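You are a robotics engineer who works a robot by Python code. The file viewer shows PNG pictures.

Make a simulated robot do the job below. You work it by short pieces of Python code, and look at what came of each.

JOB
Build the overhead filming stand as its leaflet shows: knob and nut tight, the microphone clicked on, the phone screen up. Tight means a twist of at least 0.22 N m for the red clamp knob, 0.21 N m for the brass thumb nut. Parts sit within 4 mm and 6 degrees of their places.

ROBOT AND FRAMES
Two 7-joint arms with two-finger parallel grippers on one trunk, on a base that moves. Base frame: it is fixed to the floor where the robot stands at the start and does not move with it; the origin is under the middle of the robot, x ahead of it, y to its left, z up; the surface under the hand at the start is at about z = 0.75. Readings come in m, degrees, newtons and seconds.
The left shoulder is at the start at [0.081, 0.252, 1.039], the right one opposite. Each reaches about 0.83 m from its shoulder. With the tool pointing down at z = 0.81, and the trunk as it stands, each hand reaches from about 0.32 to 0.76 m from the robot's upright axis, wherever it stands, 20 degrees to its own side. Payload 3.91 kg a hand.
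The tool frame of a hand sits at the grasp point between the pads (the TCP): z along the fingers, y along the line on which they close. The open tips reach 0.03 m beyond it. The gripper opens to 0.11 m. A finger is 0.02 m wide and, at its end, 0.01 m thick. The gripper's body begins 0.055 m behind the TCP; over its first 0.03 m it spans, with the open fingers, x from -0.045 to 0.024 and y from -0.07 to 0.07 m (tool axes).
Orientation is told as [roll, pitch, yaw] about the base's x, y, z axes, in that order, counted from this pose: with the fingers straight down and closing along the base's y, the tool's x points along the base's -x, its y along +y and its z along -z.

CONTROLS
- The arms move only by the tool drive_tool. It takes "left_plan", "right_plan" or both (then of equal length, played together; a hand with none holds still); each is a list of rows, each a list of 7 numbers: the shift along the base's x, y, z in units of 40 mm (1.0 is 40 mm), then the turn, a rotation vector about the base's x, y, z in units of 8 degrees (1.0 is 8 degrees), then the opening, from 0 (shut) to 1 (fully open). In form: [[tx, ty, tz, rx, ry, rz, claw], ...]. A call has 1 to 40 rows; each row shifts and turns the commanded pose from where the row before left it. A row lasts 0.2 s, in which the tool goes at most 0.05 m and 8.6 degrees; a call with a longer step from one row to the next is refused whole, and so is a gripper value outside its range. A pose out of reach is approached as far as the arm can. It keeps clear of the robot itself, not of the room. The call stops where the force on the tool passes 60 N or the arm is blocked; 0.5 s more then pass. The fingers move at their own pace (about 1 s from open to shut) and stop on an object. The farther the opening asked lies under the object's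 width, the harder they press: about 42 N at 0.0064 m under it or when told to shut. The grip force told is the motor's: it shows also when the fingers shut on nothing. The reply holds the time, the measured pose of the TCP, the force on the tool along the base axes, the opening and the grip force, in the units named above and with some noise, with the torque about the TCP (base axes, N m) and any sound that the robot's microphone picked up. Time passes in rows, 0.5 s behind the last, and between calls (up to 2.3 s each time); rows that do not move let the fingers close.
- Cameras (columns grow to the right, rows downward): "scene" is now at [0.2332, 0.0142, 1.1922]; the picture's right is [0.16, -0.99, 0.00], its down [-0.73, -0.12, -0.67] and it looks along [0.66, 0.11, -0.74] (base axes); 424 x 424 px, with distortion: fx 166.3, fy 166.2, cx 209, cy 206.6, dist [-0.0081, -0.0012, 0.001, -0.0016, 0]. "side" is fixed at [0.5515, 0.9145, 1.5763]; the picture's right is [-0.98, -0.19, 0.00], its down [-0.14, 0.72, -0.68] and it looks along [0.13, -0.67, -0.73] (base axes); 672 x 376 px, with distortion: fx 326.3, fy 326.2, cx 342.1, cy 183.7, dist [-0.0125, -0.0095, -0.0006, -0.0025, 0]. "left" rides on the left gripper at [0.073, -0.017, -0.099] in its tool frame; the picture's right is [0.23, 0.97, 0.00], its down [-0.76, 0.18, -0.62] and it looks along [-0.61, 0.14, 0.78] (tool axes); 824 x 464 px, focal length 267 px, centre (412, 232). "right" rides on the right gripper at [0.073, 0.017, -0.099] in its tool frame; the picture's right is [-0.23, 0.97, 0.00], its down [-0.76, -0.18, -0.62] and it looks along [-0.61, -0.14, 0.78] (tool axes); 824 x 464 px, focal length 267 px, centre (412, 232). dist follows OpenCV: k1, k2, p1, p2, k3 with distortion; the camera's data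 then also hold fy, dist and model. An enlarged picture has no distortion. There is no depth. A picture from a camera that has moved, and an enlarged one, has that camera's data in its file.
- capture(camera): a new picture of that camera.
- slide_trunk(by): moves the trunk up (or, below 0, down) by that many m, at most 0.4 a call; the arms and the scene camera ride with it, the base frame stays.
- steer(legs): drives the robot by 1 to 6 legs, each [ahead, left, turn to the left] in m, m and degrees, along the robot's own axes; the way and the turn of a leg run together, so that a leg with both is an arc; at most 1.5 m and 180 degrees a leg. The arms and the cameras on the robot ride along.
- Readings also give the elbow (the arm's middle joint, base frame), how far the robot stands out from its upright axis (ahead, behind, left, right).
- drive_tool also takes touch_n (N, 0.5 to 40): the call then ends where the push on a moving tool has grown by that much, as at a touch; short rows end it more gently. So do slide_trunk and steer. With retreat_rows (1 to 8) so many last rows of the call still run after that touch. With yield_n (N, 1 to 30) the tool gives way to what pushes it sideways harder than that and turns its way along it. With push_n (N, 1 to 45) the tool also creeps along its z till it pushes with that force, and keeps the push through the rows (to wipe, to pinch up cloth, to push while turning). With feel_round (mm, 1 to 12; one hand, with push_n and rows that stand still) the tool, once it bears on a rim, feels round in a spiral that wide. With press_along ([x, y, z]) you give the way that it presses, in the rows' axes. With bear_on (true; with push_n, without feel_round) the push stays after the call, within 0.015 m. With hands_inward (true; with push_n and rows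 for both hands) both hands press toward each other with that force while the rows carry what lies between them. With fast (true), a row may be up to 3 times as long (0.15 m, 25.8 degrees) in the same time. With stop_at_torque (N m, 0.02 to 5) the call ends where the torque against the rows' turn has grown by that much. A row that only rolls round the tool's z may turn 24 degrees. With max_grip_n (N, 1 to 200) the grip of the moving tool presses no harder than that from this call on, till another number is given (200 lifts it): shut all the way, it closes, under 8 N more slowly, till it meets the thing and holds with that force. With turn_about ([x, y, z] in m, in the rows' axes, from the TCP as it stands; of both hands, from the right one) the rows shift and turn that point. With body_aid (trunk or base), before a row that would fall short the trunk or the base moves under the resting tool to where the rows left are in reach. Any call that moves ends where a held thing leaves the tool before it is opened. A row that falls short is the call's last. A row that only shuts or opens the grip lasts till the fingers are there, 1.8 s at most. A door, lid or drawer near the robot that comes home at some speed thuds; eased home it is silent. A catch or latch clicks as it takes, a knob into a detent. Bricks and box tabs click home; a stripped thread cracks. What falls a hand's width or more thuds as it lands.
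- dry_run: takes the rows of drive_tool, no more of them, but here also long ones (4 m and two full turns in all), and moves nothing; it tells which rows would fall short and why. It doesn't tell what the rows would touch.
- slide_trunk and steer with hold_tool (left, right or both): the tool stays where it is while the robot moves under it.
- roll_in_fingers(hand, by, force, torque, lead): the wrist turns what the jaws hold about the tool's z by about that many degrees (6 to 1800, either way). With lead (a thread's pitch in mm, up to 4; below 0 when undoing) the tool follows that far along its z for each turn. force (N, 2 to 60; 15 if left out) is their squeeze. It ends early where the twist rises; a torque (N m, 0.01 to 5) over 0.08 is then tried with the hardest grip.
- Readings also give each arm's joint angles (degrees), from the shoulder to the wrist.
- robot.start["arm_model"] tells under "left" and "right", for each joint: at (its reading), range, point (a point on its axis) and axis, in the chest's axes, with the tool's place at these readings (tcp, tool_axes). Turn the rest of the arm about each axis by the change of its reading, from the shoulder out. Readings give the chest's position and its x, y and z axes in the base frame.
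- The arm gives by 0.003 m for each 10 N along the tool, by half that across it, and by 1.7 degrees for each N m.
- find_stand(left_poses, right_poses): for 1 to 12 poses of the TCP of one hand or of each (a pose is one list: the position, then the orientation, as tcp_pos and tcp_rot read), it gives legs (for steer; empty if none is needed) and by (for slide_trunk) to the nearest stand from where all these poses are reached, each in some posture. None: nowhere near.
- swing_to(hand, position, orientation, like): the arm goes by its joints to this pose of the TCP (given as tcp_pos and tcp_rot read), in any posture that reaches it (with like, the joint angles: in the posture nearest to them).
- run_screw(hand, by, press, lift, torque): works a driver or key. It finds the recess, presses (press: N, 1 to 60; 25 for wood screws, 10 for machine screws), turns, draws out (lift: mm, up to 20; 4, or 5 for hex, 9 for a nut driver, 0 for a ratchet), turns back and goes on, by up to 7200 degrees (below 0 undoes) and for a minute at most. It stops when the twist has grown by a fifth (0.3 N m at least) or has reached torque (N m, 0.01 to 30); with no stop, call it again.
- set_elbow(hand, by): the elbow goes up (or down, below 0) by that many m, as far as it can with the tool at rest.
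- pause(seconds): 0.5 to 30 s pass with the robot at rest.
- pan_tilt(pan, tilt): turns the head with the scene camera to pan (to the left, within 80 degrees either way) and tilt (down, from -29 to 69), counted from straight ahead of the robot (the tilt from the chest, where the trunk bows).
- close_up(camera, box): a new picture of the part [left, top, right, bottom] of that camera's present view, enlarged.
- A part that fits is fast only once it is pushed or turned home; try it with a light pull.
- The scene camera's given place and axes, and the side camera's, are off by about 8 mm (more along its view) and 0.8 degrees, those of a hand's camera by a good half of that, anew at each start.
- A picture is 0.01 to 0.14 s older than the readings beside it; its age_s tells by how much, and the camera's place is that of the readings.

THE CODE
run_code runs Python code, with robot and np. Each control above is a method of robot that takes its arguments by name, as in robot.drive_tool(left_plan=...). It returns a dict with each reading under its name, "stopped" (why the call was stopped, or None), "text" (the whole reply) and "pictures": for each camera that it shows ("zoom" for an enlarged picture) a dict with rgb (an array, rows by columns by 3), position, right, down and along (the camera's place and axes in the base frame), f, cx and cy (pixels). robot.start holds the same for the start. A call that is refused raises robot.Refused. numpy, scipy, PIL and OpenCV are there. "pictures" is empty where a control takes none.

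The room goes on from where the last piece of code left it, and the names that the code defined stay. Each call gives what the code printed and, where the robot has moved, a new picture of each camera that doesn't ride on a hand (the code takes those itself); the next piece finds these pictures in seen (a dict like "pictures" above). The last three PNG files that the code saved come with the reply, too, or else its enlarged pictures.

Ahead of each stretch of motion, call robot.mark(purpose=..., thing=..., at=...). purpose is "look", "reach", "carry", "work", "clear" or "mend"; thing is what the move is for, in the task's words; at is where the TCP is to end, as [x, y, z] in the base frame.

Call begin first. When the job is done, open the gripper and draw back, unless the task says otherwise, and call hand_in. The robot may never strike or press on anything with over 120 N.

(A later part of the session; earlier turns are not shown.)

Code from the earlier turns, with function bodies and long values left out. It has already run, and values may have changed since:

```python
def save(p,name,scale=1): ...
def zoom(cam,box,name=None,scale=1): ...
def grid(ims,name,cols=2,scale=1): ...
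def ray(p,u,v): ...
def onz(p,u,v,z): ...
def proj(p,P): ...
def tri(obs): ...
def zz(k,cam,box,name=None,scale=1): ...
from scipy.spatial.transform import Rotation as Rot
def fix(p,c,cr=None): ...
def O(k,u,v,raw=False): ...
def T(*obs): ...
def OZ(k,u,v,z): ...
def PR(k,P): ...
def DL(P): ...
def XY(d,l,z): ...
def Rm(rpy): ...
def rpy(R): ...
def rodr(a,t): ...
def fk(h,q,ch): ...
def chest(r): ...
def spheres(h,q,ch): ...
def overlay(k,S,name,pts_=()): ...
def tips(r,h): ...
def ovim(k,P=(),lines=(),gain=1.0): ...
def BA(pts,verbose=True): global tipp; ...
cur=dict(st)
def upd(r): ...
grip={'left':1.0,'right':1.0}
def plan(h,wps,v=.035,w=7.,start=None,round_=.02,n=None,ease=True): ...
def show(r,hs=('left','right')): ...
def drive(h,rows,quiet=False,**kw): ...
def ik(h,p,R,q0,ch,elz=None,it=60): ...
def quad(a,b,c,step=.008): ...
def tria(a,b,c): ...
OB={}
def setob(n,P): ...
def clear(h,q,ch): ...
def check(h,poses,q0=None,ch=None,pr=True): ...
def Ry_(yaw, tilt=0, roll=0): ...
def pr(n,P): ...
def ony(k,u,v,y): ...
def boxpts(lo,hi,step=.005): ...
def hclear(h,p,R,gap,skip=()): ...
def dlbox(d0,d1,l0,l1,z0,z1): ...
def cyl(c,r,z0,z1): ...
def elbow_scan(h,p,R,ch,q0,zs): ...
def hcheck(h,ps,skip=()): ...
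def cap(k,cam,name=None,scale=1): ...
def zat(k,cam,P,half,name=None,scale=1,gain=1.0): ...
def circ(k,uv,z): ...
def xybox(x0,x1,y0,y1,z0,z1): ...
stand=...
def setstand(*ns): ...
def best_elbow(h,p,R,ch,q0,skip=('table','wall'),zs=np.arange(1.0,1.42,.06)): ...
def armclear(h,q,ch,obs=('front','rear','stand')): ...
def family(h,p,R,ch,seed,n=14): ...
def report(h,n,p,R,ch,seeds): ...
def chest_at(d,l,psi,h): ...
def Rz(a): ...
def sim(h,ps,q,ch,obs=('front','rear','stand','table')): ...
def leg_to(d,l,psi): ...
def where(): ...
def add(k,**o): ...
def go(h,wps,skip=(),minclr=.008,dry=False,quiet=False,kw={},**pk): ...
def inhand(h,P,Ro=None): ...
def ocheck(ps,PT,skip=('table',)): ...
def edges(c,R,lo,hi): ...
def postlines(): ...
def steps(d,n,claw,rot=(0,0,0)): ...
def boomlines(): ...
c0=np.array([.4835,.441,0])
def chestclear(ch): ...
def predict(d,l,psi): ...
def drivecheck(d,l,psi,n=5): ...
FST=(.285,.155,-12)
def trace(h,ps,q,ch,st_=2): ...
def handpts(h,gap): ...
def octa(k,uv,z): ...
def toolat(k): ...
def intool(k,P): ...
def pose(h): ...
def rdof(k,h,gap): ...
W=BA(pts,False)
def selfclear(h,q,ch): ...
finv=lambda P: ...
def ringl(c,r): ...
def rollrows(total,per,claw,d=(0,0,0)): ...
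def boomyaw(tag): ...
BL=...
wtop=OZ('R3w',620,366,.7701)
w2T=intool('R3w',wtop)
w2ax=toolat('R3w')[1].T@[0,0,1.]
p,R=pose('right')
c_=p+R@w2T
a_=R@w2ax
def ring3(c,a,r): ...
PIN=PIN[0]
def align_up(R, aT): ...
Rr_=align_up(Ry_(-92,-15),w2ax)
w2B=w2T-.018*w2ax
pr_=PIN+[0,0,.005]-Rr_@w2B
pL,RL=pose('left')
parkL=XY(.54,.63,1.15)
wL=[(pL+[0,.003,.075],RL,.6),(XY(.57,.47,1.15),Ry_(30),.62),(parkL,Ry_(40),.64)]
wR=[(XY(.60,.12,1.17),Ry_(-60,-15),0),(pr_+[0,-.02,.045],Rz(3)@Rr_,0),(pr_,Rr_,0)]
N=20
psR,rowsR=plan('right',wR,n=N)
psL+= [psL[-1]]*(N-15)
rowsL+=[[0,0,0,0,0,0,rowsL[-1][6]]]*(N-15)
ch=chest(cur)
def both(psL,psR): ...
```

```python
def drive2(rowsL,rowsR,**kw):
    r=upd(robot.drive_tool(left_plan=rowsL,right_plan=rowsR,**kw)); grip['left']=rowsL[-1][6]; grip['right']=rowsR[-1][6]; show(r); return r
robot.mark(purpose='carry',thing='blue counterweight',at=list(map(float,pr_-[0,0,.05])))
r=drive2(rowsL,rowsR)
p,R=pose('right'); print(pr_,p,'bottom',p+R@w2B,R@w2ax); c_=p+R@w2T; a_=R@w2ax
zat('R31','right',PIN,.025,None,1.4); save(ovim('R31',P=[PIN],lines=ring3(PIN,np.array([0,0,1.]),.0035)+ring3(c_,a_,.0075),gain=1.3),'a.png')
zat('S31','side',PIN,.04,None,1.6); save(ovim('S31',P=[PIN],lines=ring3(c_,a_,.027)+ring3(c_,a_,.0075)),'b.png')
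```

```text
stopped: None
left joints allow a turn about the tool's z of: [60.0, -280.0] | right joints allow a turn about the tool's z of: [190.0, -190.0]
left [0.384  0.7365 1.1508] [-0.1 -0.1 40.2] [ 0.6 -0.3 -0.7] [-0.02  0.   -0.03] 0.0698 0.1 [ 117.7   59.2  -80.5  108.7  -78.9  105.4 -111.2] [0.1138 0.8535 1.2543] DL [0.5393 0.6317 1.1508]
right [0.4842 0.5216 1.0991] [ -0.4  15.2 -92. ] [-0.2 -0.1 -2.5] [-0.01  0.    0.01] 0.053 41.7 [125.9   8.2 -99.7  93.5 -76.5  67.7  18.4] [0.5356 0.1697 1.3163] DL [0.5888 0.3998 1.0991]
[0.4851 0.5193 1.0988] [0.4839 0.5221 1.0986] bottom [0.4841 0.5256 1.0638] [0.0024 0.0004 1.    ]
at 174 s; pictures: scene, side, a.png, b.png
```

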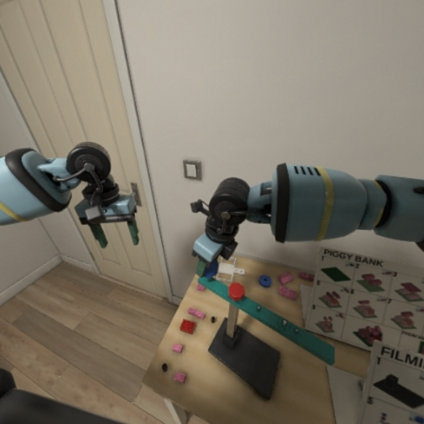

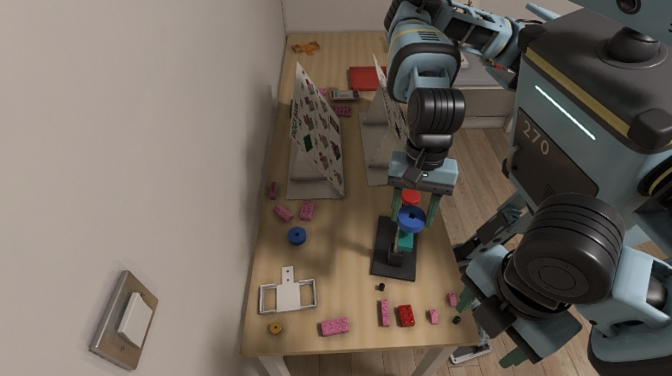

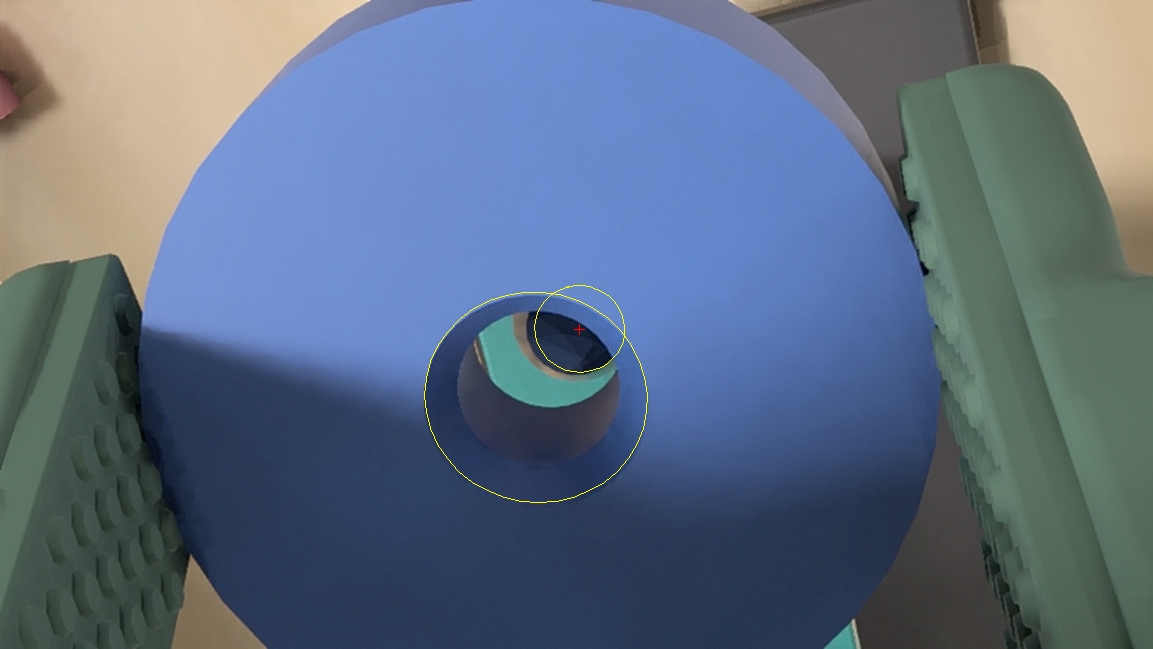

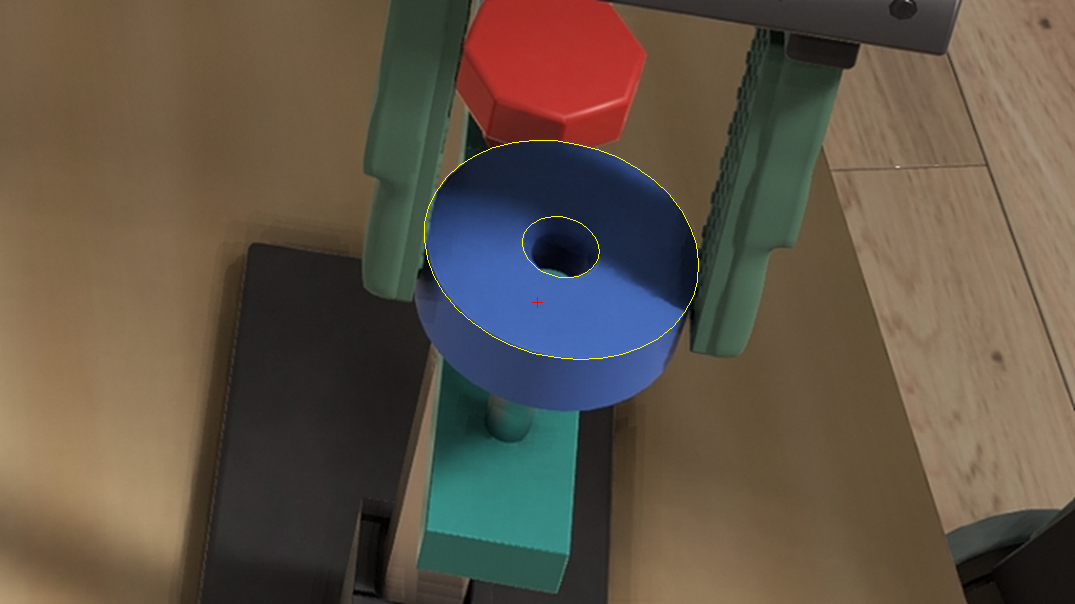

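```python
r=drive('right',steps([.0009,-.0028,-.002],1,0)+steps([0,0,-.055],11,0),touch_n=7)
p,R=pose('right'); print('bottom',p+R@w2B)
zat('S32','side',PIN-[0,0,.03],.04,'b.png',1.4)
```

```text
stopped: stopped in row 12 (right hand): the force on the tool changed by as much as was asked; the commanded pose now lies on the row's line, as far along as the tool got
right joints allow a turn about the tool's z of: [180.0, -190.0] | stopped in row 12 (right hand): the force on the tool changed by as much as was asked; the commanded pose now lies on the row's line, as far along as the tool got
right [0.4863 0.5186 1.052 ] [ -0.3  15.4 -92. ] [-0.6  0.  -0.6] [ 0.05  0.01 -0.01] 0.053 42.2 [ 123.1    8.3 -103.8   95.4  -80.6   62.9   20.1] [0.5449 0.1696 1.296 ] DL [0.5902 0.3964 1.052 ]
bottom [0.4861 0.5207 1.0175]
at 177 s; pictures: scene, side, b.png
```

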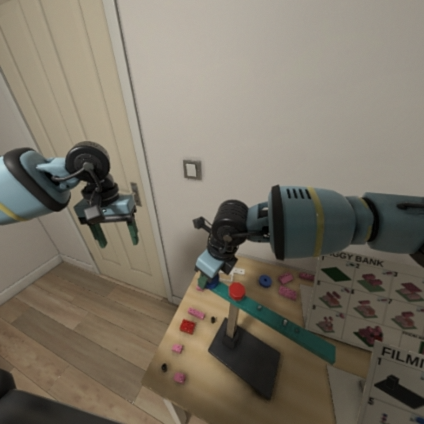

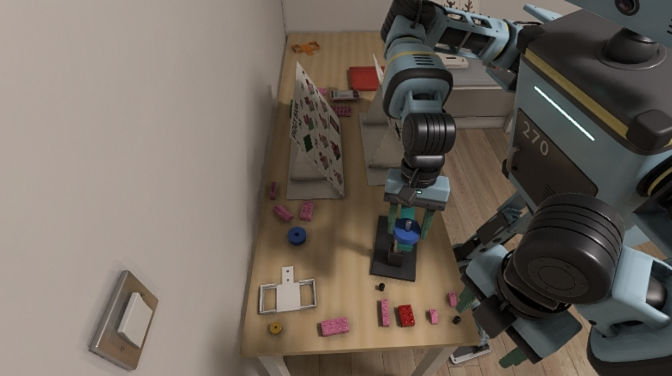

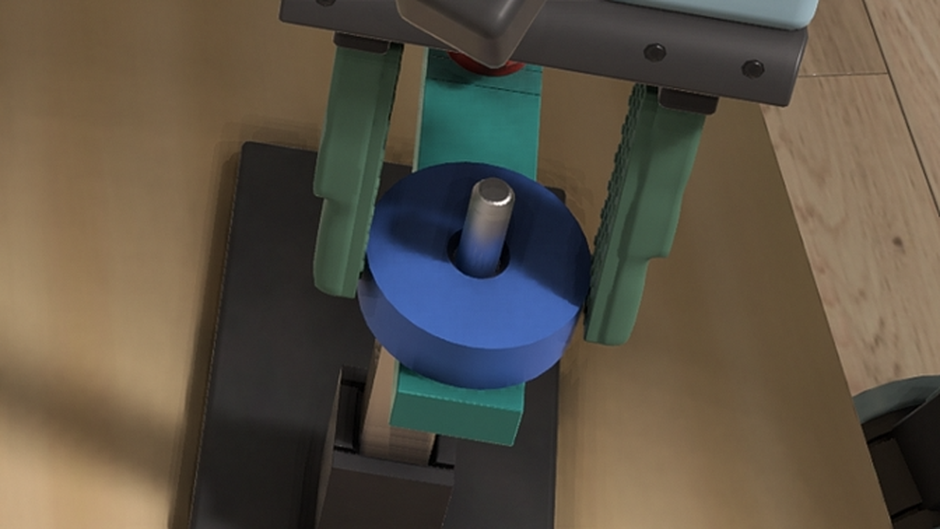

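```python
def rob(P):
    x,y,hd=cur['robot x, y, heading']; return np.array([x,y,0])+Rz(hd)@np.array(P)
hd=cur['robot x, y, heading'][2]
p,R=pose('right'); grip['right']=.66
trav=rob([.38,-.37,1.16])
robot.mark(purpose='clear',thing='blue counterweight',at=list(map(float,trav)))
stand['w2']=cyl(PIN,.027,1.015,1.034); setstand('base','post','boom','knob','w2')
ps,rows=go('right',[(p+[0,-.005,.075],R,.68),(XY(.60,.2,1.16),Ry_(-110,-8),.72),(trav,Ry_(hd-150),.8)],dry=True)
r=drive('right',[[0,0,0,0,0,0,.66]]+rows)
zat('C33','scene',c0+[0,-.04,1.0],.19,'a.png',2.2)
chF=drivecheck(*FST)
setstand('base','post','boom','knob','w2')
for s in [FST,(.27,.14,-8),(.26,.10,-5)]:
    chs,f,Rr=predict(*s); print(s,chestclear(chs))
    for n,p_,R_,sd in (('wP',np.array([*W['w'][:2],.786]),Ry_(13),[110,17,-130,76,-70,41,-117]),('wW',PIN+[0,0,.04],Ry_(13),[130,50,-90,135,-70,90,-100]),('wW tilt',PIN+[.005,0,.04],Ry_(13,-18),[130,50,-90,135,-70,90,-100]),
        ('crW',c0+[0,-.13,1.06],Ry_(-90),[130,30,-90,135,-70,90,100]),('nutW',c0+[0,-.118,1.055],Ry_(13),[130,30,-90,135,-70,90,-100])):
        F=family('left',p_,R_,chs,sd,n=8); print('  ',n,[(float(round(fk('left',q,chs)[2][3][2],2)),int(armclear('left',q,chs)*1000),int(selfclear('left',q,chs)[0]*1000)) for q in F[::2]],F[len(F)//2].round() if F else '')
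```

```text
17 rows err 0.000 clr (0.213, 'front', 'el', 0) margin [ 25  32  38  25  85  14 146] step 5 end [ 145   72 -109  116  -72  101   14]
hand {'stand': (0.009, 0)}
stopped: None
right joints allow a turn about the tool's z of: [160.0, -180.0]
right [0.5989 0.0872 1.1592] [   0.     0.  -127.2] [-0.5 -0.9  0.7] [0.02 0.02 0.  ] 0.0872 0.1 [ 143.8   72.  -107.   116.7  -72.3  100.9   14.6] [ 0.4592 -0.1755  1.2816] DL [ 0.6032 -0.0492  1.1592]
{'chest-table': 0.082}
(0.285, 0.155, -12) {'stand': 0.104, 'front': 0.15, 'table': 0.082}
   wP [(1.18, 81, 65), (1.13, 46, 80), (1.08, 9, 84), (1.02, -24, 76), (0.98, -42, 56)] [  81.   27.  -89.   71. -109.   73. -121.]
   wW [] 
   wW tilt [(1.3, 178, 90), (1.26, 166, 90), (1.23, 157, 90), (1.2, 146, 90)] [ 114.   76.  -82.  137.  -61.  103. -103.]
   crW [] 
   nutW [] 
(0.27, 0.14, -8) {'stand': 0.125, 'front': 0.155, 'table': 0.109}
   wP [(1.18, 80, 48), (1.15, 45, 63), (1.1, 1, 70), (1.05, -45, 67), (1.0, -53, 52)] [  81.   21.  -85.   62. -110.   74. -130.]
   wW [] 
   wW tilt [(1.32, 182, 110), (1.27, 167, 110), (1.23, 154, 110), (1.19, 140, 110)] [ 125.   72.  -96.  131.  -62.  101. -110.]
   crW [(1.49, 178, -3)] [ 168.    9. -135.  139.  -51.   35.  169.]
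   nutW [(1.47, 173, 31), (1.39, 173, 32), (1.3, 149, 32), (1.2, 99, 32)] [125.  32. -99. 141. -80.  79. -65.]
(0.26, 0.1, -5) {'stand': 0.131, 'front': 0.157, 'table': 0.128}
   wP [(1.17, 65, 49), (1.14, 21, 62), (1.09, -27, 68), (1.05, -53, 64), (1.01, -53, 50)] [  80.   20.  -83.   57. -110.   74. -137.]
   wW [(1.29, 181, 120), (1.25, 170, 120), (1.23, 162, 120), (1.2, 152, 120)] [ 115.   79.  -81.  137.  -77.  100. -115.]
   wW tilt [(1.32, 178, 143), (1.27, 162, 143), (1.23, 149, 143)] [ 125.   72.  -96.  125.  -64.  104. -119.]
   crW [(1.47, 178, 37)] [ 163.   18. -134.  140.  -61.   43.  170.]
   nutW [(1.46, 173, 38), (1.38, 173, 42), (1.29, 146, 42), (1.19, 96, 42)] [124.  38. -99. 141. -81.  81. -74.]
at 182 s; pictures: scene, side, a.png
```

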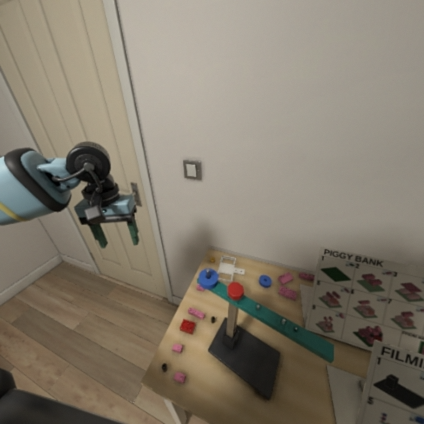

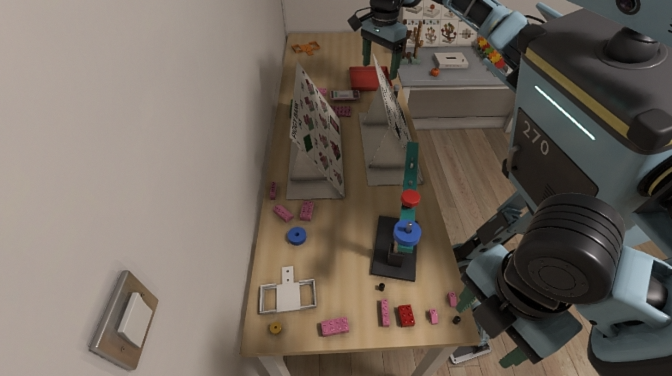

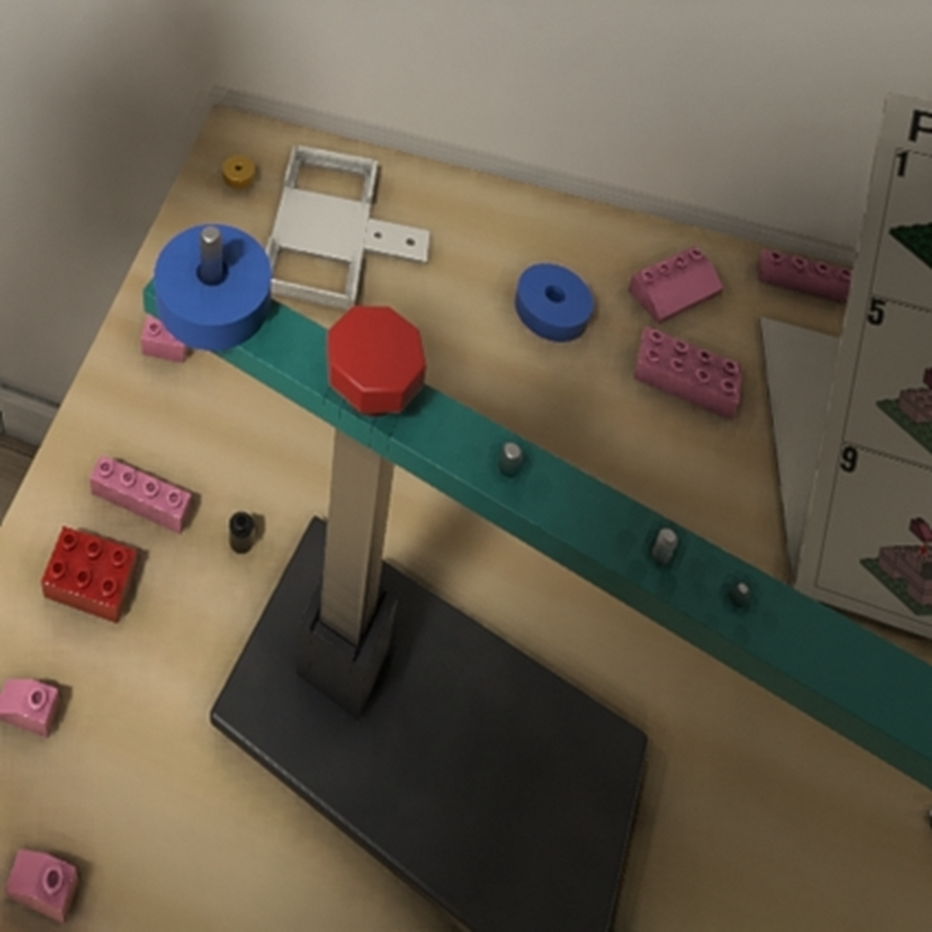

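```python
stand['wts']=cyl(PIN,.027,1.015,1.052)
allst=['base','post','boom','knob','wts']
KK=[('wP',np.array([*W['w'][:2],.761])-Ry_(103,-15)[:,2]*.026,Ry_(103,-15),[110,17,-130,76,-70,41,-30],allst),
 ('wW',PIN+[0,0,.045],Ry_(30,-15),[130,50,-90,135,-70,90,-80],allst),
 ('crP',XY(.815,.405,.785),Ry_(198),[110,27,-130,76,-70,41,60],allst),('crW',c0+[.045,-.195,1.065],Ry_(0),[130,20,-90,125,-70,90,-70],allst),
 ('nutP',np.array([*W['nut'][:2],.784]),Ry_(13),[104,41,-133,71,-75,47,-140],allst+['cradle']),('nutW',c0+[0,-.118,1.055],Ry_(13),[130,30,-90,135,-70,90,-70],allst+['cradle'])]
for s in [(.265,.20,-14),(.25,.19,-14),(.25,.22,-20),(.265,.18,-8)]:
    chs,f,Rr=predict(*s); setstand(*allst,'cradle'); print(s,chestclear(chs),DL(chs[0]+chs[1]@[.02,.252,0]))
    for n,p_,R_,sd,ob in KK:
        setstand(*ob); F=family('left',p_,R_,chs,sd,n=8); print('  ',n,[(float(round(fk('left',q,chs)[2][3][2],2)),int(armclear('left',q,chs)*1000),int(selfclear('left',q,chs)[0]*1000)) for q in F[::2]],F[len(F)//2].round() if F else '')
setstand(*allst)
```

```text
(0.265, 0.2, -14) {'stand': 0.082, 'front': 0.179, 'table': 0.095} [0.3593 0.4363 1.213 ]
   wP [(1.18, 81, 71), (1.14, 58, 84), (1.09, 32, 88), (1.03, 9, 82), (0.98, -18, 64)] [  76.   29.  -79.   68. -104.   64.  -40.]
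   wW [(1.31, 188, 72), (1.27, 177, 72), (1.23, 165, 72), (1.19, 151, 72)] [114.  73. -80. 138. -62.  97. -81.]
   crP [(1.2, 94, 109), (1.16, 90, 124), (1.1, 84, 129), (1.05, 71, 124), (1.0, 52, 109)] [  81.   49.  -92.   84. -106.   67.   58.]
   crW [(1.48, 191, -42), (1.45, 191, 11), (1.38, 189, 27), (1.29, 148, 44), (1.18, 77, 50)] [ 140.    9. -112.  118.  -66.   63.  -82.]
   nutP [(1.18, 117, 113), (1.15, 113, 123), (1.11, 104, 127), (1.06, 91, 123), (1.02, 73, 111)] [  75.   48.  -77.   63. -104.   70. -151.]
   nutW [(1.49, 170, -17), (1.43, 169, 42), (1.34, 165, 42), (1.24, 128, 42), (1.13, 42, 42)] [ 133.   24. -106.  136.  -77.   70.  -60.]
(0.25, 0.19, -14) {'stand': 0.094, 'front': 0.19, 'table': 0.109} [0.3443 0.4263 1.213 ]
   wP [(1.17, 73, 72), (1.13, 47, 84), (1.08, 21, 87), (1.03, -1, 81), (0.99, -34, 63)] [  76.   28.  -77.   64. -103.   65.  -44.]
   wW [(1.31, 188, 88), (1.27, 175, 88), (1.23, 163, 88), (1.19, 150, 88)] [114.  74. -81. 135. -63.  98. -85.]
   crP [(1.2, 86, 110), (1.15, 82, 124), (1.1, 75, 127), (1.05, 62, 122), (0.99, 44, 107)] [  80.   49.  -89.   80. -105.   67.   54.]
   crW [(1.48, 196, -34), (1.45, 195, 17), (1.38, 194, 34), (1.29, 150, 51), (1.18, 69, 56)] [ 140.   12. -112.  118.  -67.   64.  -85.]
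   nutP [(1.17, 103, 111), (1.14, 98, 120), (1.1, 90, 122), (1.06, 77, 118), (1.02, 59, 106)] [  75.   45.  -75.   56. -104.   70. -155.]
   nutW [(1.48, 170, -2), (1.43, 170, 52), (1.34, 163, 53), (1.24, 126, 53), (1.13, 36, 53)] [ 133.   27. -106.  136.  -77.   71.  -63.]
(0.25, 0.22, -20) {'stand': 0.098, 'front': 0.208, 'table': 0.091} [0.3685 0.4452 1.213 ]
   wP [(1.18, 87, 81), (1.14, 65, 94), (1.09, 40, 99), (1.04, 17, 94), (0.99, -2, 77)] [  76.   34.  -80.   70. -103.   62.  -37.]
   wW [(1.29, 186, 73), (1.26, 175, 73), (1.23, 166, 73), (1.2, 155, 73), (1.15, 137, 73)] [115.  78. -80. 139. -62.  97. -78.]
   crP [(1.21, 99, 119), (1.16, 97, 134), (1.11, 92, 139), (1.06, 80, 136), (1.01, 63, 123)] [  81.   54.  -93.   86. -105.   65.   61.]
   crW [(1.48, 186, -31), (1.45, 186, 18), (1.38, 184, 36), (1.29, 145, 54), (1.18, 81, 58)] [ 140.   13. -113.  117.  -66.   64.  -80.]
   nutP [(1.19, 124, 125), (1.16, 121, 135), (1.12, 115, 139), (1.07, 104, 136), (1.03, 88, 125)] [  74.   54.  -78.   66. -102.   68. -147.]
   nutW [(1.48, 170, -4), (1.43, 169, 51), (1.34, 164, 57), (1.24, 126, 57), (1.14, 50, 57)] [ 133.   27. -107.  136.  -77.   71.  -57.]
(0.265, 0.18, -8) {'stand': 0.075, 'front': 0.165, 'table': 0.114} [0.3341 0.4249 1.213 ]
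   wP [(1.18, 73, 51), (1.15, 47, 65), (1.1, 18, 72), (1.05, -2, 70), (1.01, -35, 58), (0.97, -43, 35)] [ 82.  22. -89.  60. -96.  60. -46.]
   wW [(1.37, 188, 86), (1.31, 187, 86), (1.26, 171, 86), (1.21, 155, 86)] [125.  68. -94. 133. -62.  94. -89.]
   crP [(1.19, 80, 98), (1.14, 76, 111), (1.09, 68, 115), (1.04, 54, 108), (0.98, 35, 90)] [  80.   42.  -88.   77. -107.   70.   51.]
   crW [(1.48, 196, -43), (1.45, 196, 8), (1.38, 194, 20), (1.29, 154, 38), (1.18, 63, 44)] [ 140.    7. -111.  117.  -66.   63.  -87.]
   nutP [(1.16, 95, 96), (1.13, 90, 105), (1.1, 81, 107), (1.06, 68, 102), (1.02, 41, 90)] [  82.   38.  -88.   52.  -97.   67. -157.]
   nutW [(1.49, 169, -18), (1.43, 170, 42), (1.34, 164, 42), (1.24, 125, 42), (1.13, 29, 42)] [ 132.   23. -105.  134.  -76.   71.  -66.]
at 182 s; pictures: none, as the robot has not moved
```

```python
GST=(.25,.21,-18); setstand('base','post','boom','knob','w2'); drivecheck(*GST)
robot.mark(purpose='reach',thing='blue counterweight',at=[float(W['w'][0]),float(W['w'][1]),.786])
r=upd(robot.steer(legs=[leg_to(*GST)])); show(r); where()
ch=chest(cur); OB.pop('w1',None)
setob('cradle0',dlbox(.79,.935,.318,.45,.75,.768))
zat('L34','left',W['w'],.06,'a.png',1.4); zat('S34','side',W['w'],.03,'b.png',1.4)
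Rw1=Ry_(103,-15); pw1=np.array([*W['w'][:2],.761])-Rw1[:,2]*.026
wps=[(XY(.83,.27,1.0),Ry_(70,-8),.66),(pw1+[0,0,.07],Rw1,.64),(pw1,Rw1,.62)]
ps,rows=go('left',wps,dry=True); q0=np.array(cur['left_joint angles']); trace('left',ps,q0,ch,14)
p,R=pose('left'); ez=fk('left',q0,ch)[2][3][2]
for up in(.08,.14):
    q,e=ik('left',p,R,q0,ch,elz=ez+up,it=100); print(up,selfclear('left',q,ch)); trace('left',ps,q,ch,14)
```

```text
{'chest-table': 0.097}
stopped: None
left [0.6564 0.5304 1.1508] [-0.1 -0.1 12.3] [-0.2  0.  -0.2] [0.04 0.03 0.02] 0.0698 0.0 [ 117.8   59.3  -80.4  108.7  -78.8  105.5 -111.2] [0.4714 0.7605 1.2533] DL [0.7586 0.3698 1.1508]
right [ 0.5406 -0.1424  1.1595] [   0.    -0.1 -155.1] [-0.2 -0.2  0.8] [0.01 0.03 0.01] 0.0872 0.1 [ 143.6   72.  -107.   116.6  -72.4  100.8   14.6] [ 0.2939 -0.3114  1.2835] DL [ 0.4949 -0.2599  1.1595]
robot DL [0.2444 0.2106] psi -18.35 chest [0.2131, 0.2581, 1.2188] [-0.468, 0.046]
17 rows err 0.000 clr (0.046, 'stand', 'up', 16) margin [53 56 56 36 69 10 63] step 6 end [ 83  33 -91  69 -95  57 -38]
hand {'bricks': (0.035, 15)}
0 z1.144 {'stand': (0.179, 'up'), 'wall': (0.153, 'wr'), 'rear': (0.3, 'body')} elb [0.631 0.632 1.251] [ 117   59  -81  108  -79  105 -109]
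14 z0.829 {'stand': (0.064, 'up'), 'wall': (0.059, 'body'), 'rear': (0.088, 'cam')} elb [0.669 0.518 1.109] [ 86  36 -91  75 -95  60 -35]
16 z0.786 {'stand': (0.046, 'up'), 'wall': (0.059, 'body'), 'rear': (0.097, 'cam')} elb [0.665 0.504 1.088] [ 83  33 -91  69 -95  57 -38]
0.08 (0.144, 'up')
0 z1.144 {'stand': (0.199, 'cam'), 'wall': (0.154, 'wr'), 'rear': (0.3, 'body')} elb [0.606 0.632 1.332] [ 146   56 -118  108  -69   88 -113]
14 z0.829 {'stand': (0.1, 'up'), 'wall': (0.059, 'body'), 'rear': (0.088, 'cam')} elb [0.692 0.483 1.191] [ 107   30 -128   75  -67   41  -39]
16 z0.786 {'stand': (0.074, 'up'), 'wall': (0.059, 'body'), 'rear': (0.097, 'cam')} elb [0.69  0.471 1.16 ] [ 101   28 -127   69  -67   39  -42]
0.14 (0.123, 'up')
0 z1.144 {'stand': (0.199, 'cam'), 'wall': (0.155, 'wr'), 'rear': (0.3, 'body')} elb [0.584 0.611 1.392] [ 162   48 -141  108  -59   76 -119]
14 z0.829 {'stand': (0.116, 'up'), 'wall': (0.059, 'body'), 'rear': (0.088, 'cam')} elb [0.696 0.448 1.226] [ 114   23 -145   75  -47   32  -48]
16 z0.786 {'stand': (0.088, 'up'), 'wall': (0.059, 'body'), 'rear': (0.097, 'cam')} elb [0.696 0.439 1.19 ] [ 108   22 -143   69  -46   31  -51]
at 184 s; pictures: scene, side, a.png, b.png
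```

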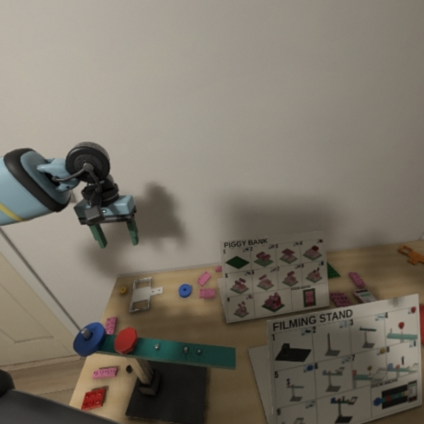

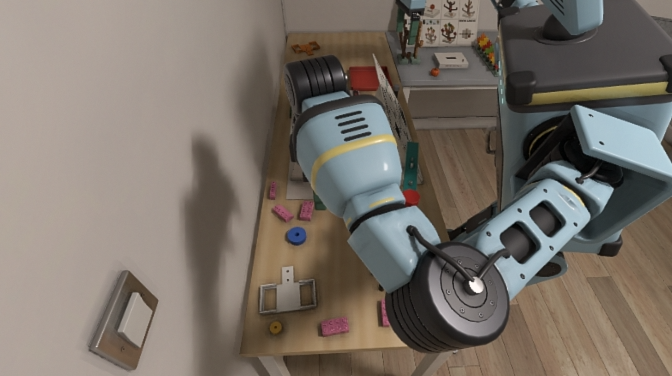

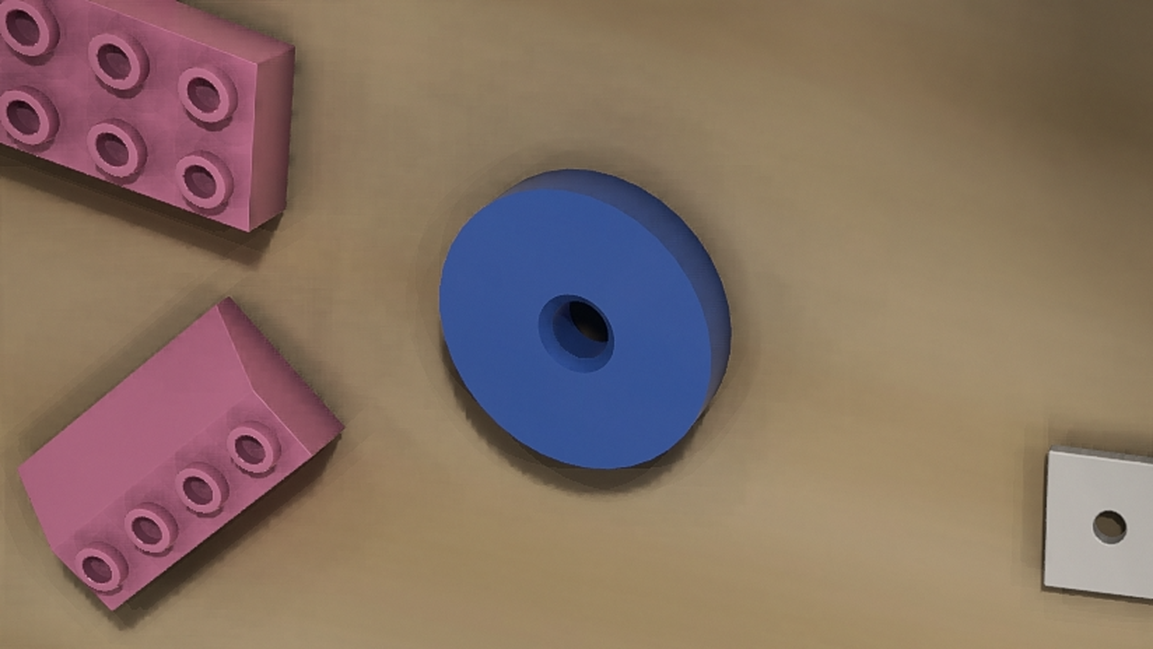

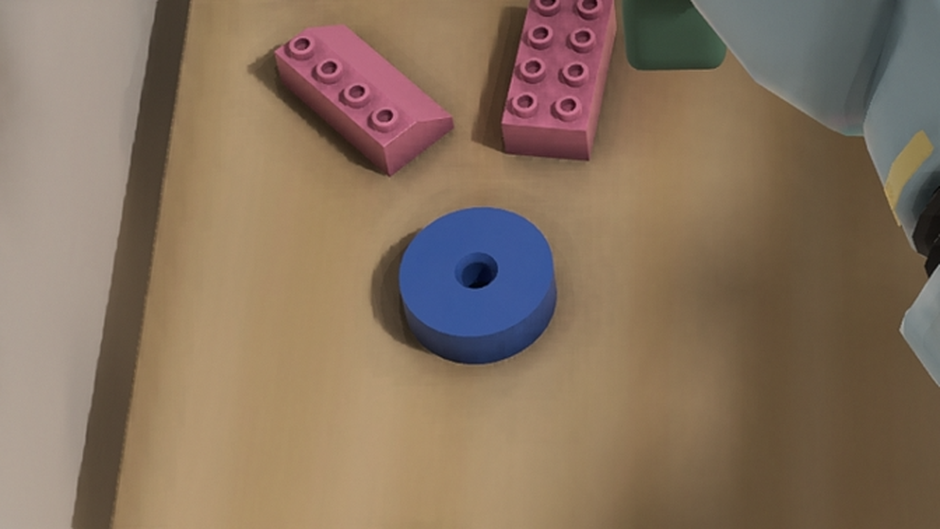

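```python
w1=OZ('L34',577,333,.7697); print(w1,T(('L34',577,333),('S34',476,270)))
w1=(w1+W['w'])/2; pw1=np.array([*w1[:2],.7612])-Rw1[:,2]*.026
r=go('left',[(XY(.83,.27,1.0),Ry_(70,-8),.66),(pw1+[0,0,.07],Rw1,.64),(pw1,Rw1,.62)]); print(pw1,pose('left')[0])
print(clear('left',np.array(cur['left_joint angles']),chest(cur))['stand'])
zat('L35','left',w1,.04,'a.png',1.4,1.3)
```

```text
[0.7739 0.4102 0.7697] (array([0.7736, 0.4103, 0.769 ]), [0.0006, 0.0006])
17 rows err 0.000 clr (0.046, 'stand', 'up', 16) margin [53 56 56 36 69 10 63] step 6 end [ 83  33 -91  69 -95  57 -38]
hand {'bricks': (0.034, 15)}
stopped: None
left joints allow a turn about the tool's z of: [130.0, -210.0]
left [0.7727 0.4172 0.785 ] [  0.   15.  102.8] [ 0.6 -0.4  0.4] [ 0.01 -0.01  0.  ] 0.0687 0.1 [ 82.4  33.1 -90.8  68.5 -95.1  56.9 -38.2] [0.5332 0.6378 1.0872] DL [0.8465 0.2334 0.785 ]
[0.7717 0.417  0.7863] [0.7717 0.4164 0.7861]
(0.044, 'up')
at 188 s; pictures: scene, side, a.png
```

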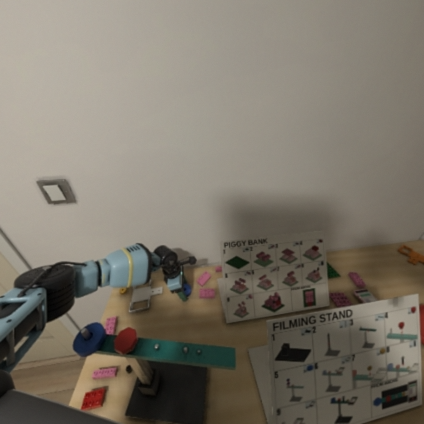

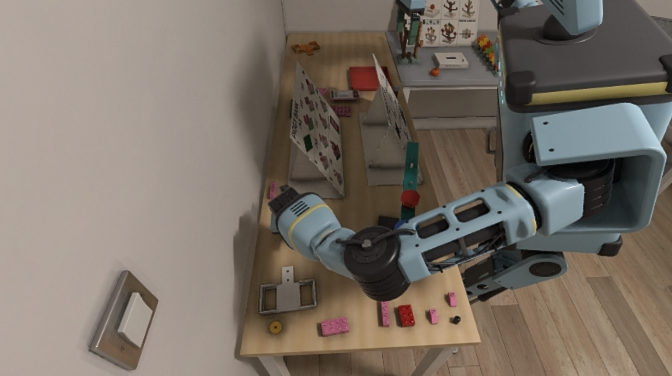

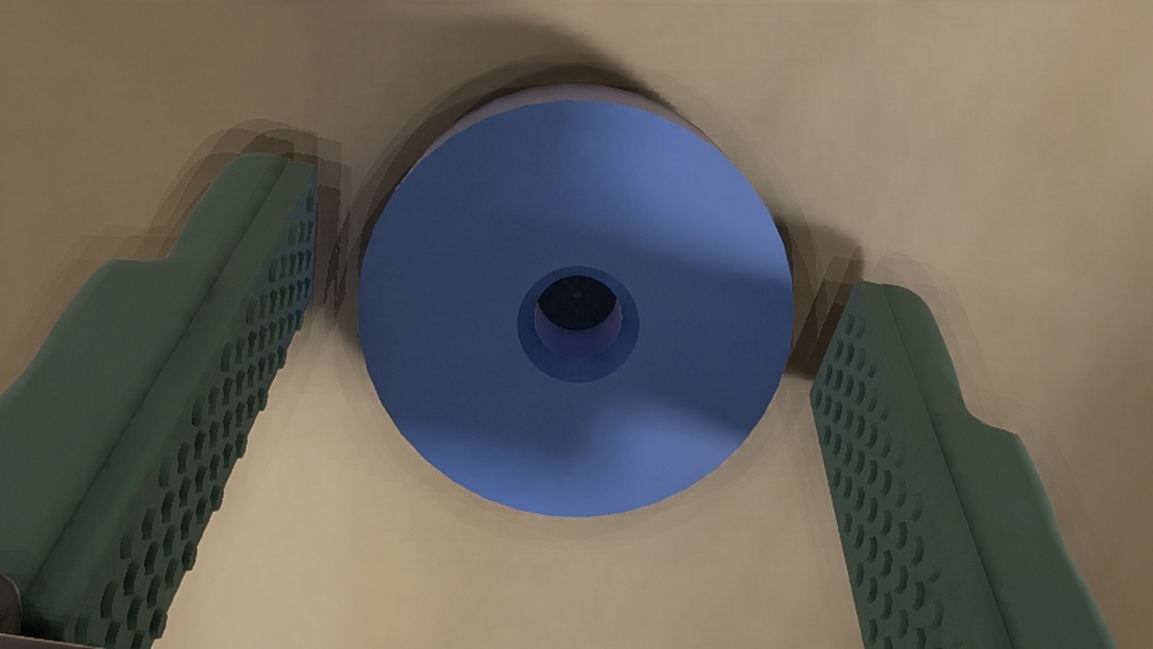

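```python
print(circ('L35',[(358,305),(794,308),(577,99),(577,517)],.7697))
r=drive('left',[[0,0,0,0,0,0,0.0]])
zat('L36','left',w1,.04,'a.png',1.4,1.3); zat('C36','scene',PIN,.03,'b.png',1.6)
p,R=pose('left'); w1ax=R.T@[0,0,1.]; w1T=R.T@(np.array([*w1[:2],.7697])-p); w1T[1]=0; w1B=w1T-.018*w1ax; print(w1T)
Rl_=align_up(Ry_(28,-15),w1ax); pl_=PIN+[0,0,.005]-Rl_@w1B
wps=[(p+[0,0,.08],R,0),(XY(.77,.30,1.06),Ry_(70,-15),0),(pl_+[.03,-.01,.04],Rz(8)@Rl_,0),(pl_,Rl_,0)]
ps,rows=go('left',wps,dry=True); ocheck(ps,w1B+cyl([0,0],.027,0,.018)@R); print(robot.dry_run(left_plan=rows)['text'])
```

```text
(array([0.7735, 0.4102, 0.7697]), np.float64(0.02674696963544736), np.float64(3.594557151657962e-05))
stopped: None
left joints allow a turn about the tool's z of: [130.0, -210.0]
left [0.7727 0.4172 0.785 ] [  0.   14.9 102.8] [ 0.2 -0.3  0.4] [-0.11  0.02  0.01] 0.0532 42.2 [ 82.4  33.1 -90.8  68.5 -95.1  56.9 -38.2] [0.5332 0.6378 1.0872] DL [0.8465 0.2334 0.785 ]
[0.0018 0.     0.0174]
17 rows err 0.000 clr (0.051, 'stand', 'up', 0) margin [58 57 56  7 69 14 89] step 5 end [109  77 -76 137 -63  99 -83]
hand {'stand': (0.01, 16), 'bricks': (0.035, 0)}
held {'stand': (0.02, 15), 'bricks': (0.022, 0)} zmin [0.766, 0.795, 0.829, 0.861, 0.891, 0.922, 0.953, 0.983, 1.013, 1.034, 1.049, 1.064, 1.078, 1.092, 1.092, 1.075, 1.064]
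every row is in reach
at 189 s; pictures: scene, side, a.png, b.png
```

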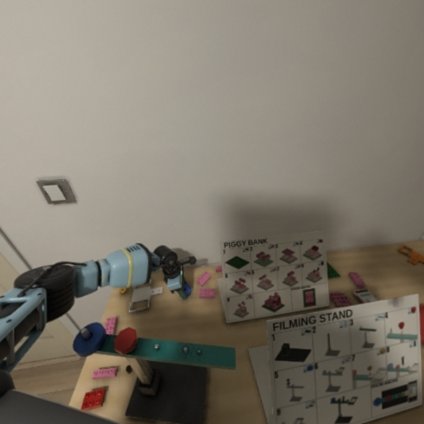

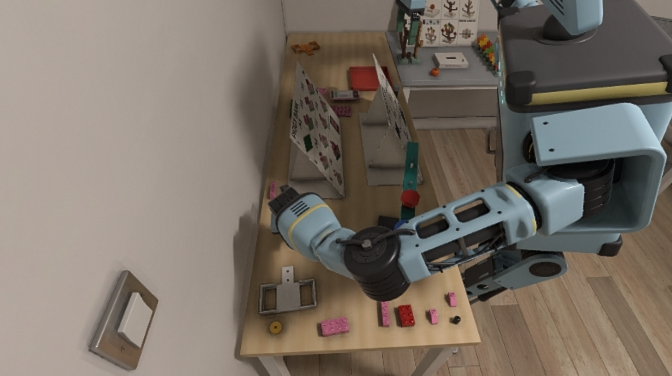

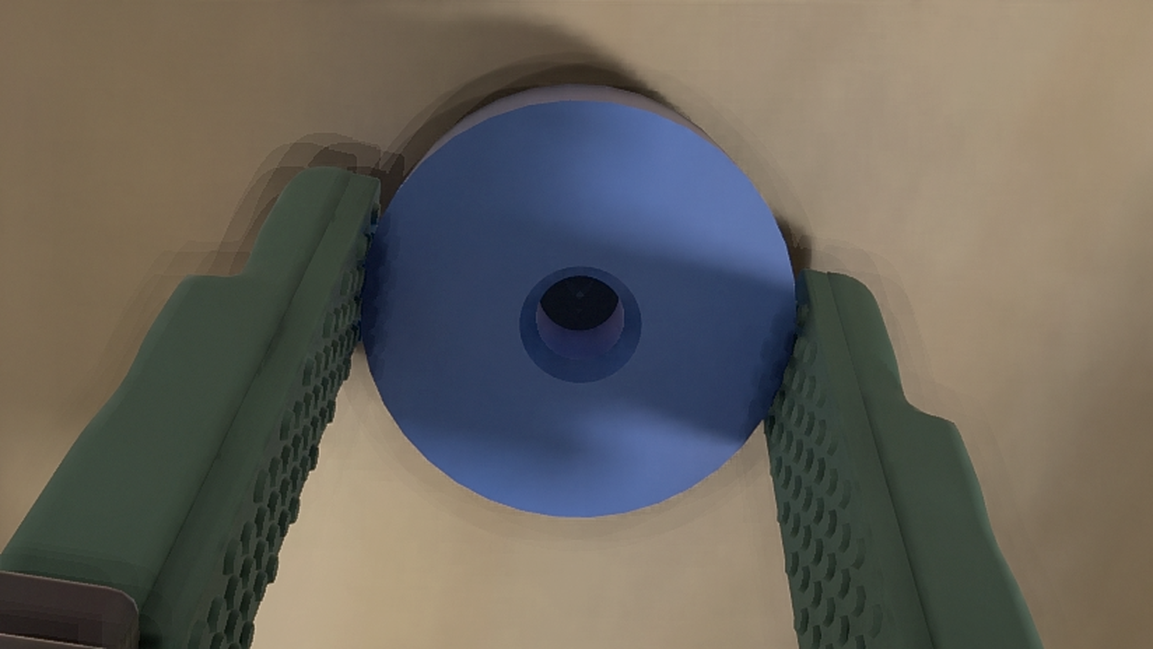

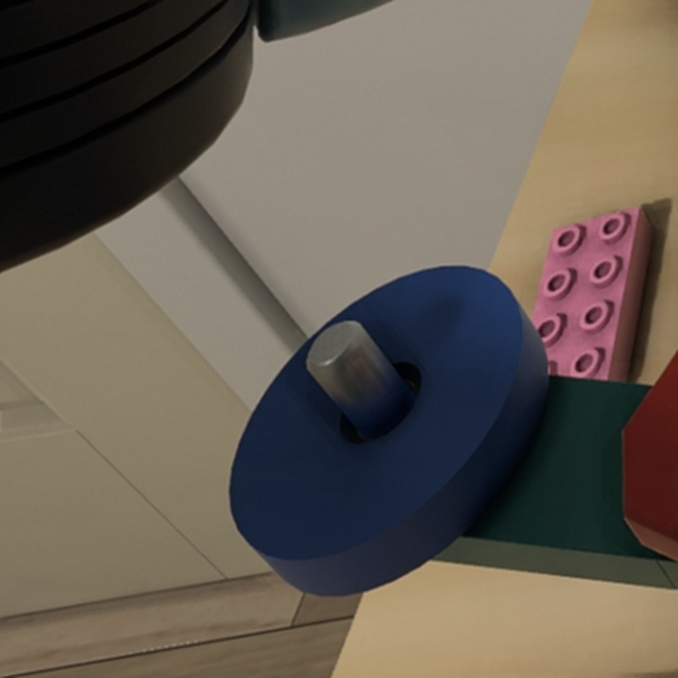

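```python
PIN2=OZ('C36',333,345,1.0589); print(PIN2)
pl_=PIN2+[0,0,.005]-Rl_@w1B
wps=[(p+[0,0,.08],R,0),(XY(.77,.30,1.07),Ry_(70,-15),0),(pl_+[.03,-.01,.045],Rz(8)@Rl_,0),(pl_,Rl_,0)]
robot.mark(purpose='carry',thing='blue counterweight',at=list(map(float,pl_-[0,0,.03])))
r=go('left',wps)
p,R=pose('left'); print(pl_,p,'bottom',p+R@w1B,R@w1ax); c_=p+R@w1T; a_=R@w1ax
zat('L37','left',PIN2,.025,None,1.4); save(ovim('L37',P=[PIN2],lines=ring3(PIN2,np.array([0,0,1.]),.0035)+ring3(c_,a_,.0075),gain=1.3),'a.png')
```

```text
[0.483  0.5249 1.0589]
18 rows err 0.000 clr (0.051, 'stand', 'up', 0) margin [58 57 56  6 69 14 89] step 5 end [109  77 -76 138 -63  99 -83]
hand {'stand': (0.01, 17), 'bricks': (0.035, 0)}
stopped: None
left joints allow a turn about the tool's z of: [90.0, -250.0]
left [0.4889 0.5284 1.0984] [-0.1 14.9 27.9] [ 0.   0.1 -3.6] [0.02 0.01 0.06] 0.0532 42.0 [105.8  77.4 -73.4 137.6 -63.9  98.8 -83.2] [0.3821 0.8143 1.2204] DL [0.5949 0.4054 1.0984]
[0.4884 0.5278 1.0983] [0.4888 0.5285 1.098 ] bottom [0.4834 0.5255 1.0637] [-0.004   0.0045  1.    ]
at 193 s; pictures: scene, side, a.png
```

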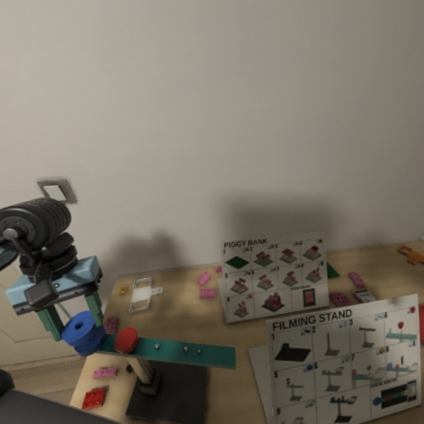

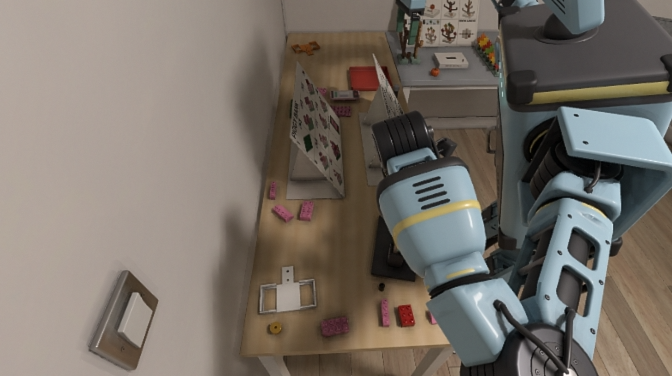

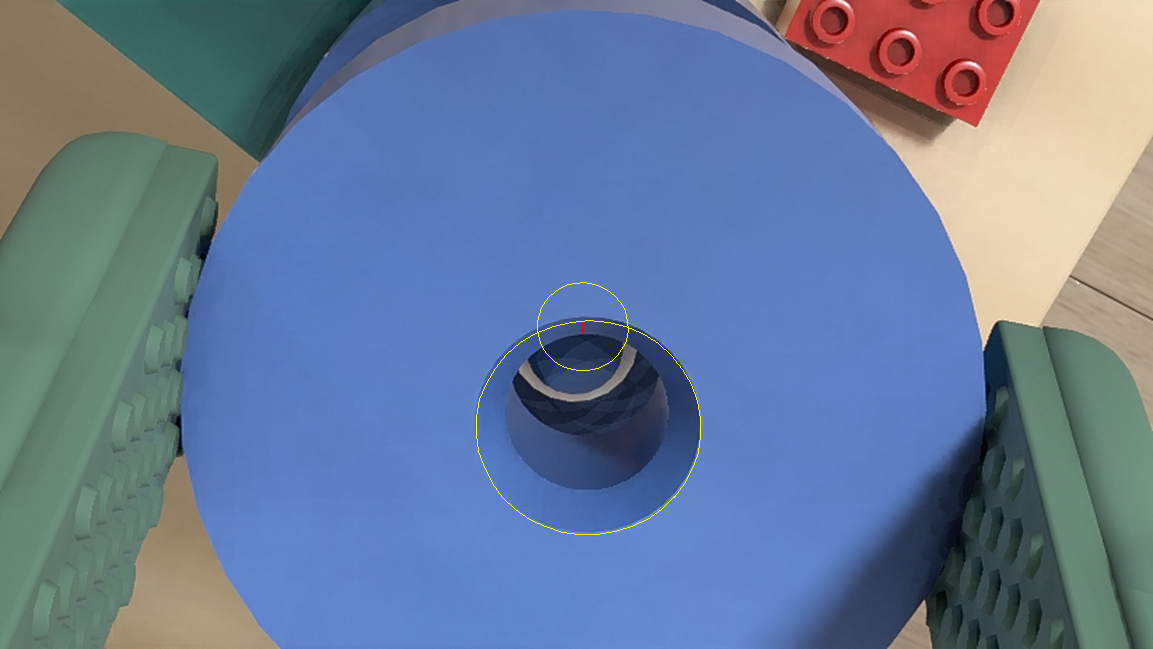

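```python
pp_=OZ('L37',576,347,1.0589); d_=pp_-(p+R@w1B); print(pp_,d_)
r=drive('left',steps([d_[0],d_[1],-.002],1,0)+steps([0,0,-.036],8,0),touch_n=7)
p,R=pose('left'); print('bottom',p+R@w1B)
zat('C38','scene',PIN-[0,0,.02],.03,'b.png',1.6)
zat('C38c','scene',XY(.86,.39,.76),.1,'c.png',2.4); zat('S38c','side',XY(.86,.39,.76),.045,'a.png',2)
```

```text
[0.4845 0.5255 1.0589] [ 0.0011 -0.     -0.0048]
stopped: stopped in row 9 (left hand): the force on the tool changed by as much as was asked; the commanded pose now lies on the row's line, as far along as the tool got
left joints allow a turn about the tool's z of: [90.0, -250.0] | stopped in row 9 (left hand): the force on the tool changed by as much as was asked; the commanded pose now lies on the row's line, as far along as the tool got
left [0.4911 0.5288 1.0676] [-0.1 14.9 27.9] [-0.7 -0.2 -2.3] [-0.04  0.   -0.02] 0.0532 41.8 [101.5  78.2 -75.2 138.5 -69.1  95.5 -84.6] [0.381  0.8182 1.2142] DL [0.5971 0.4053 1.0676]
bottom [0.4839 0.5241 1.0348]
at 195 s; pictures: scene, side, b.png, c.png, a.png
```

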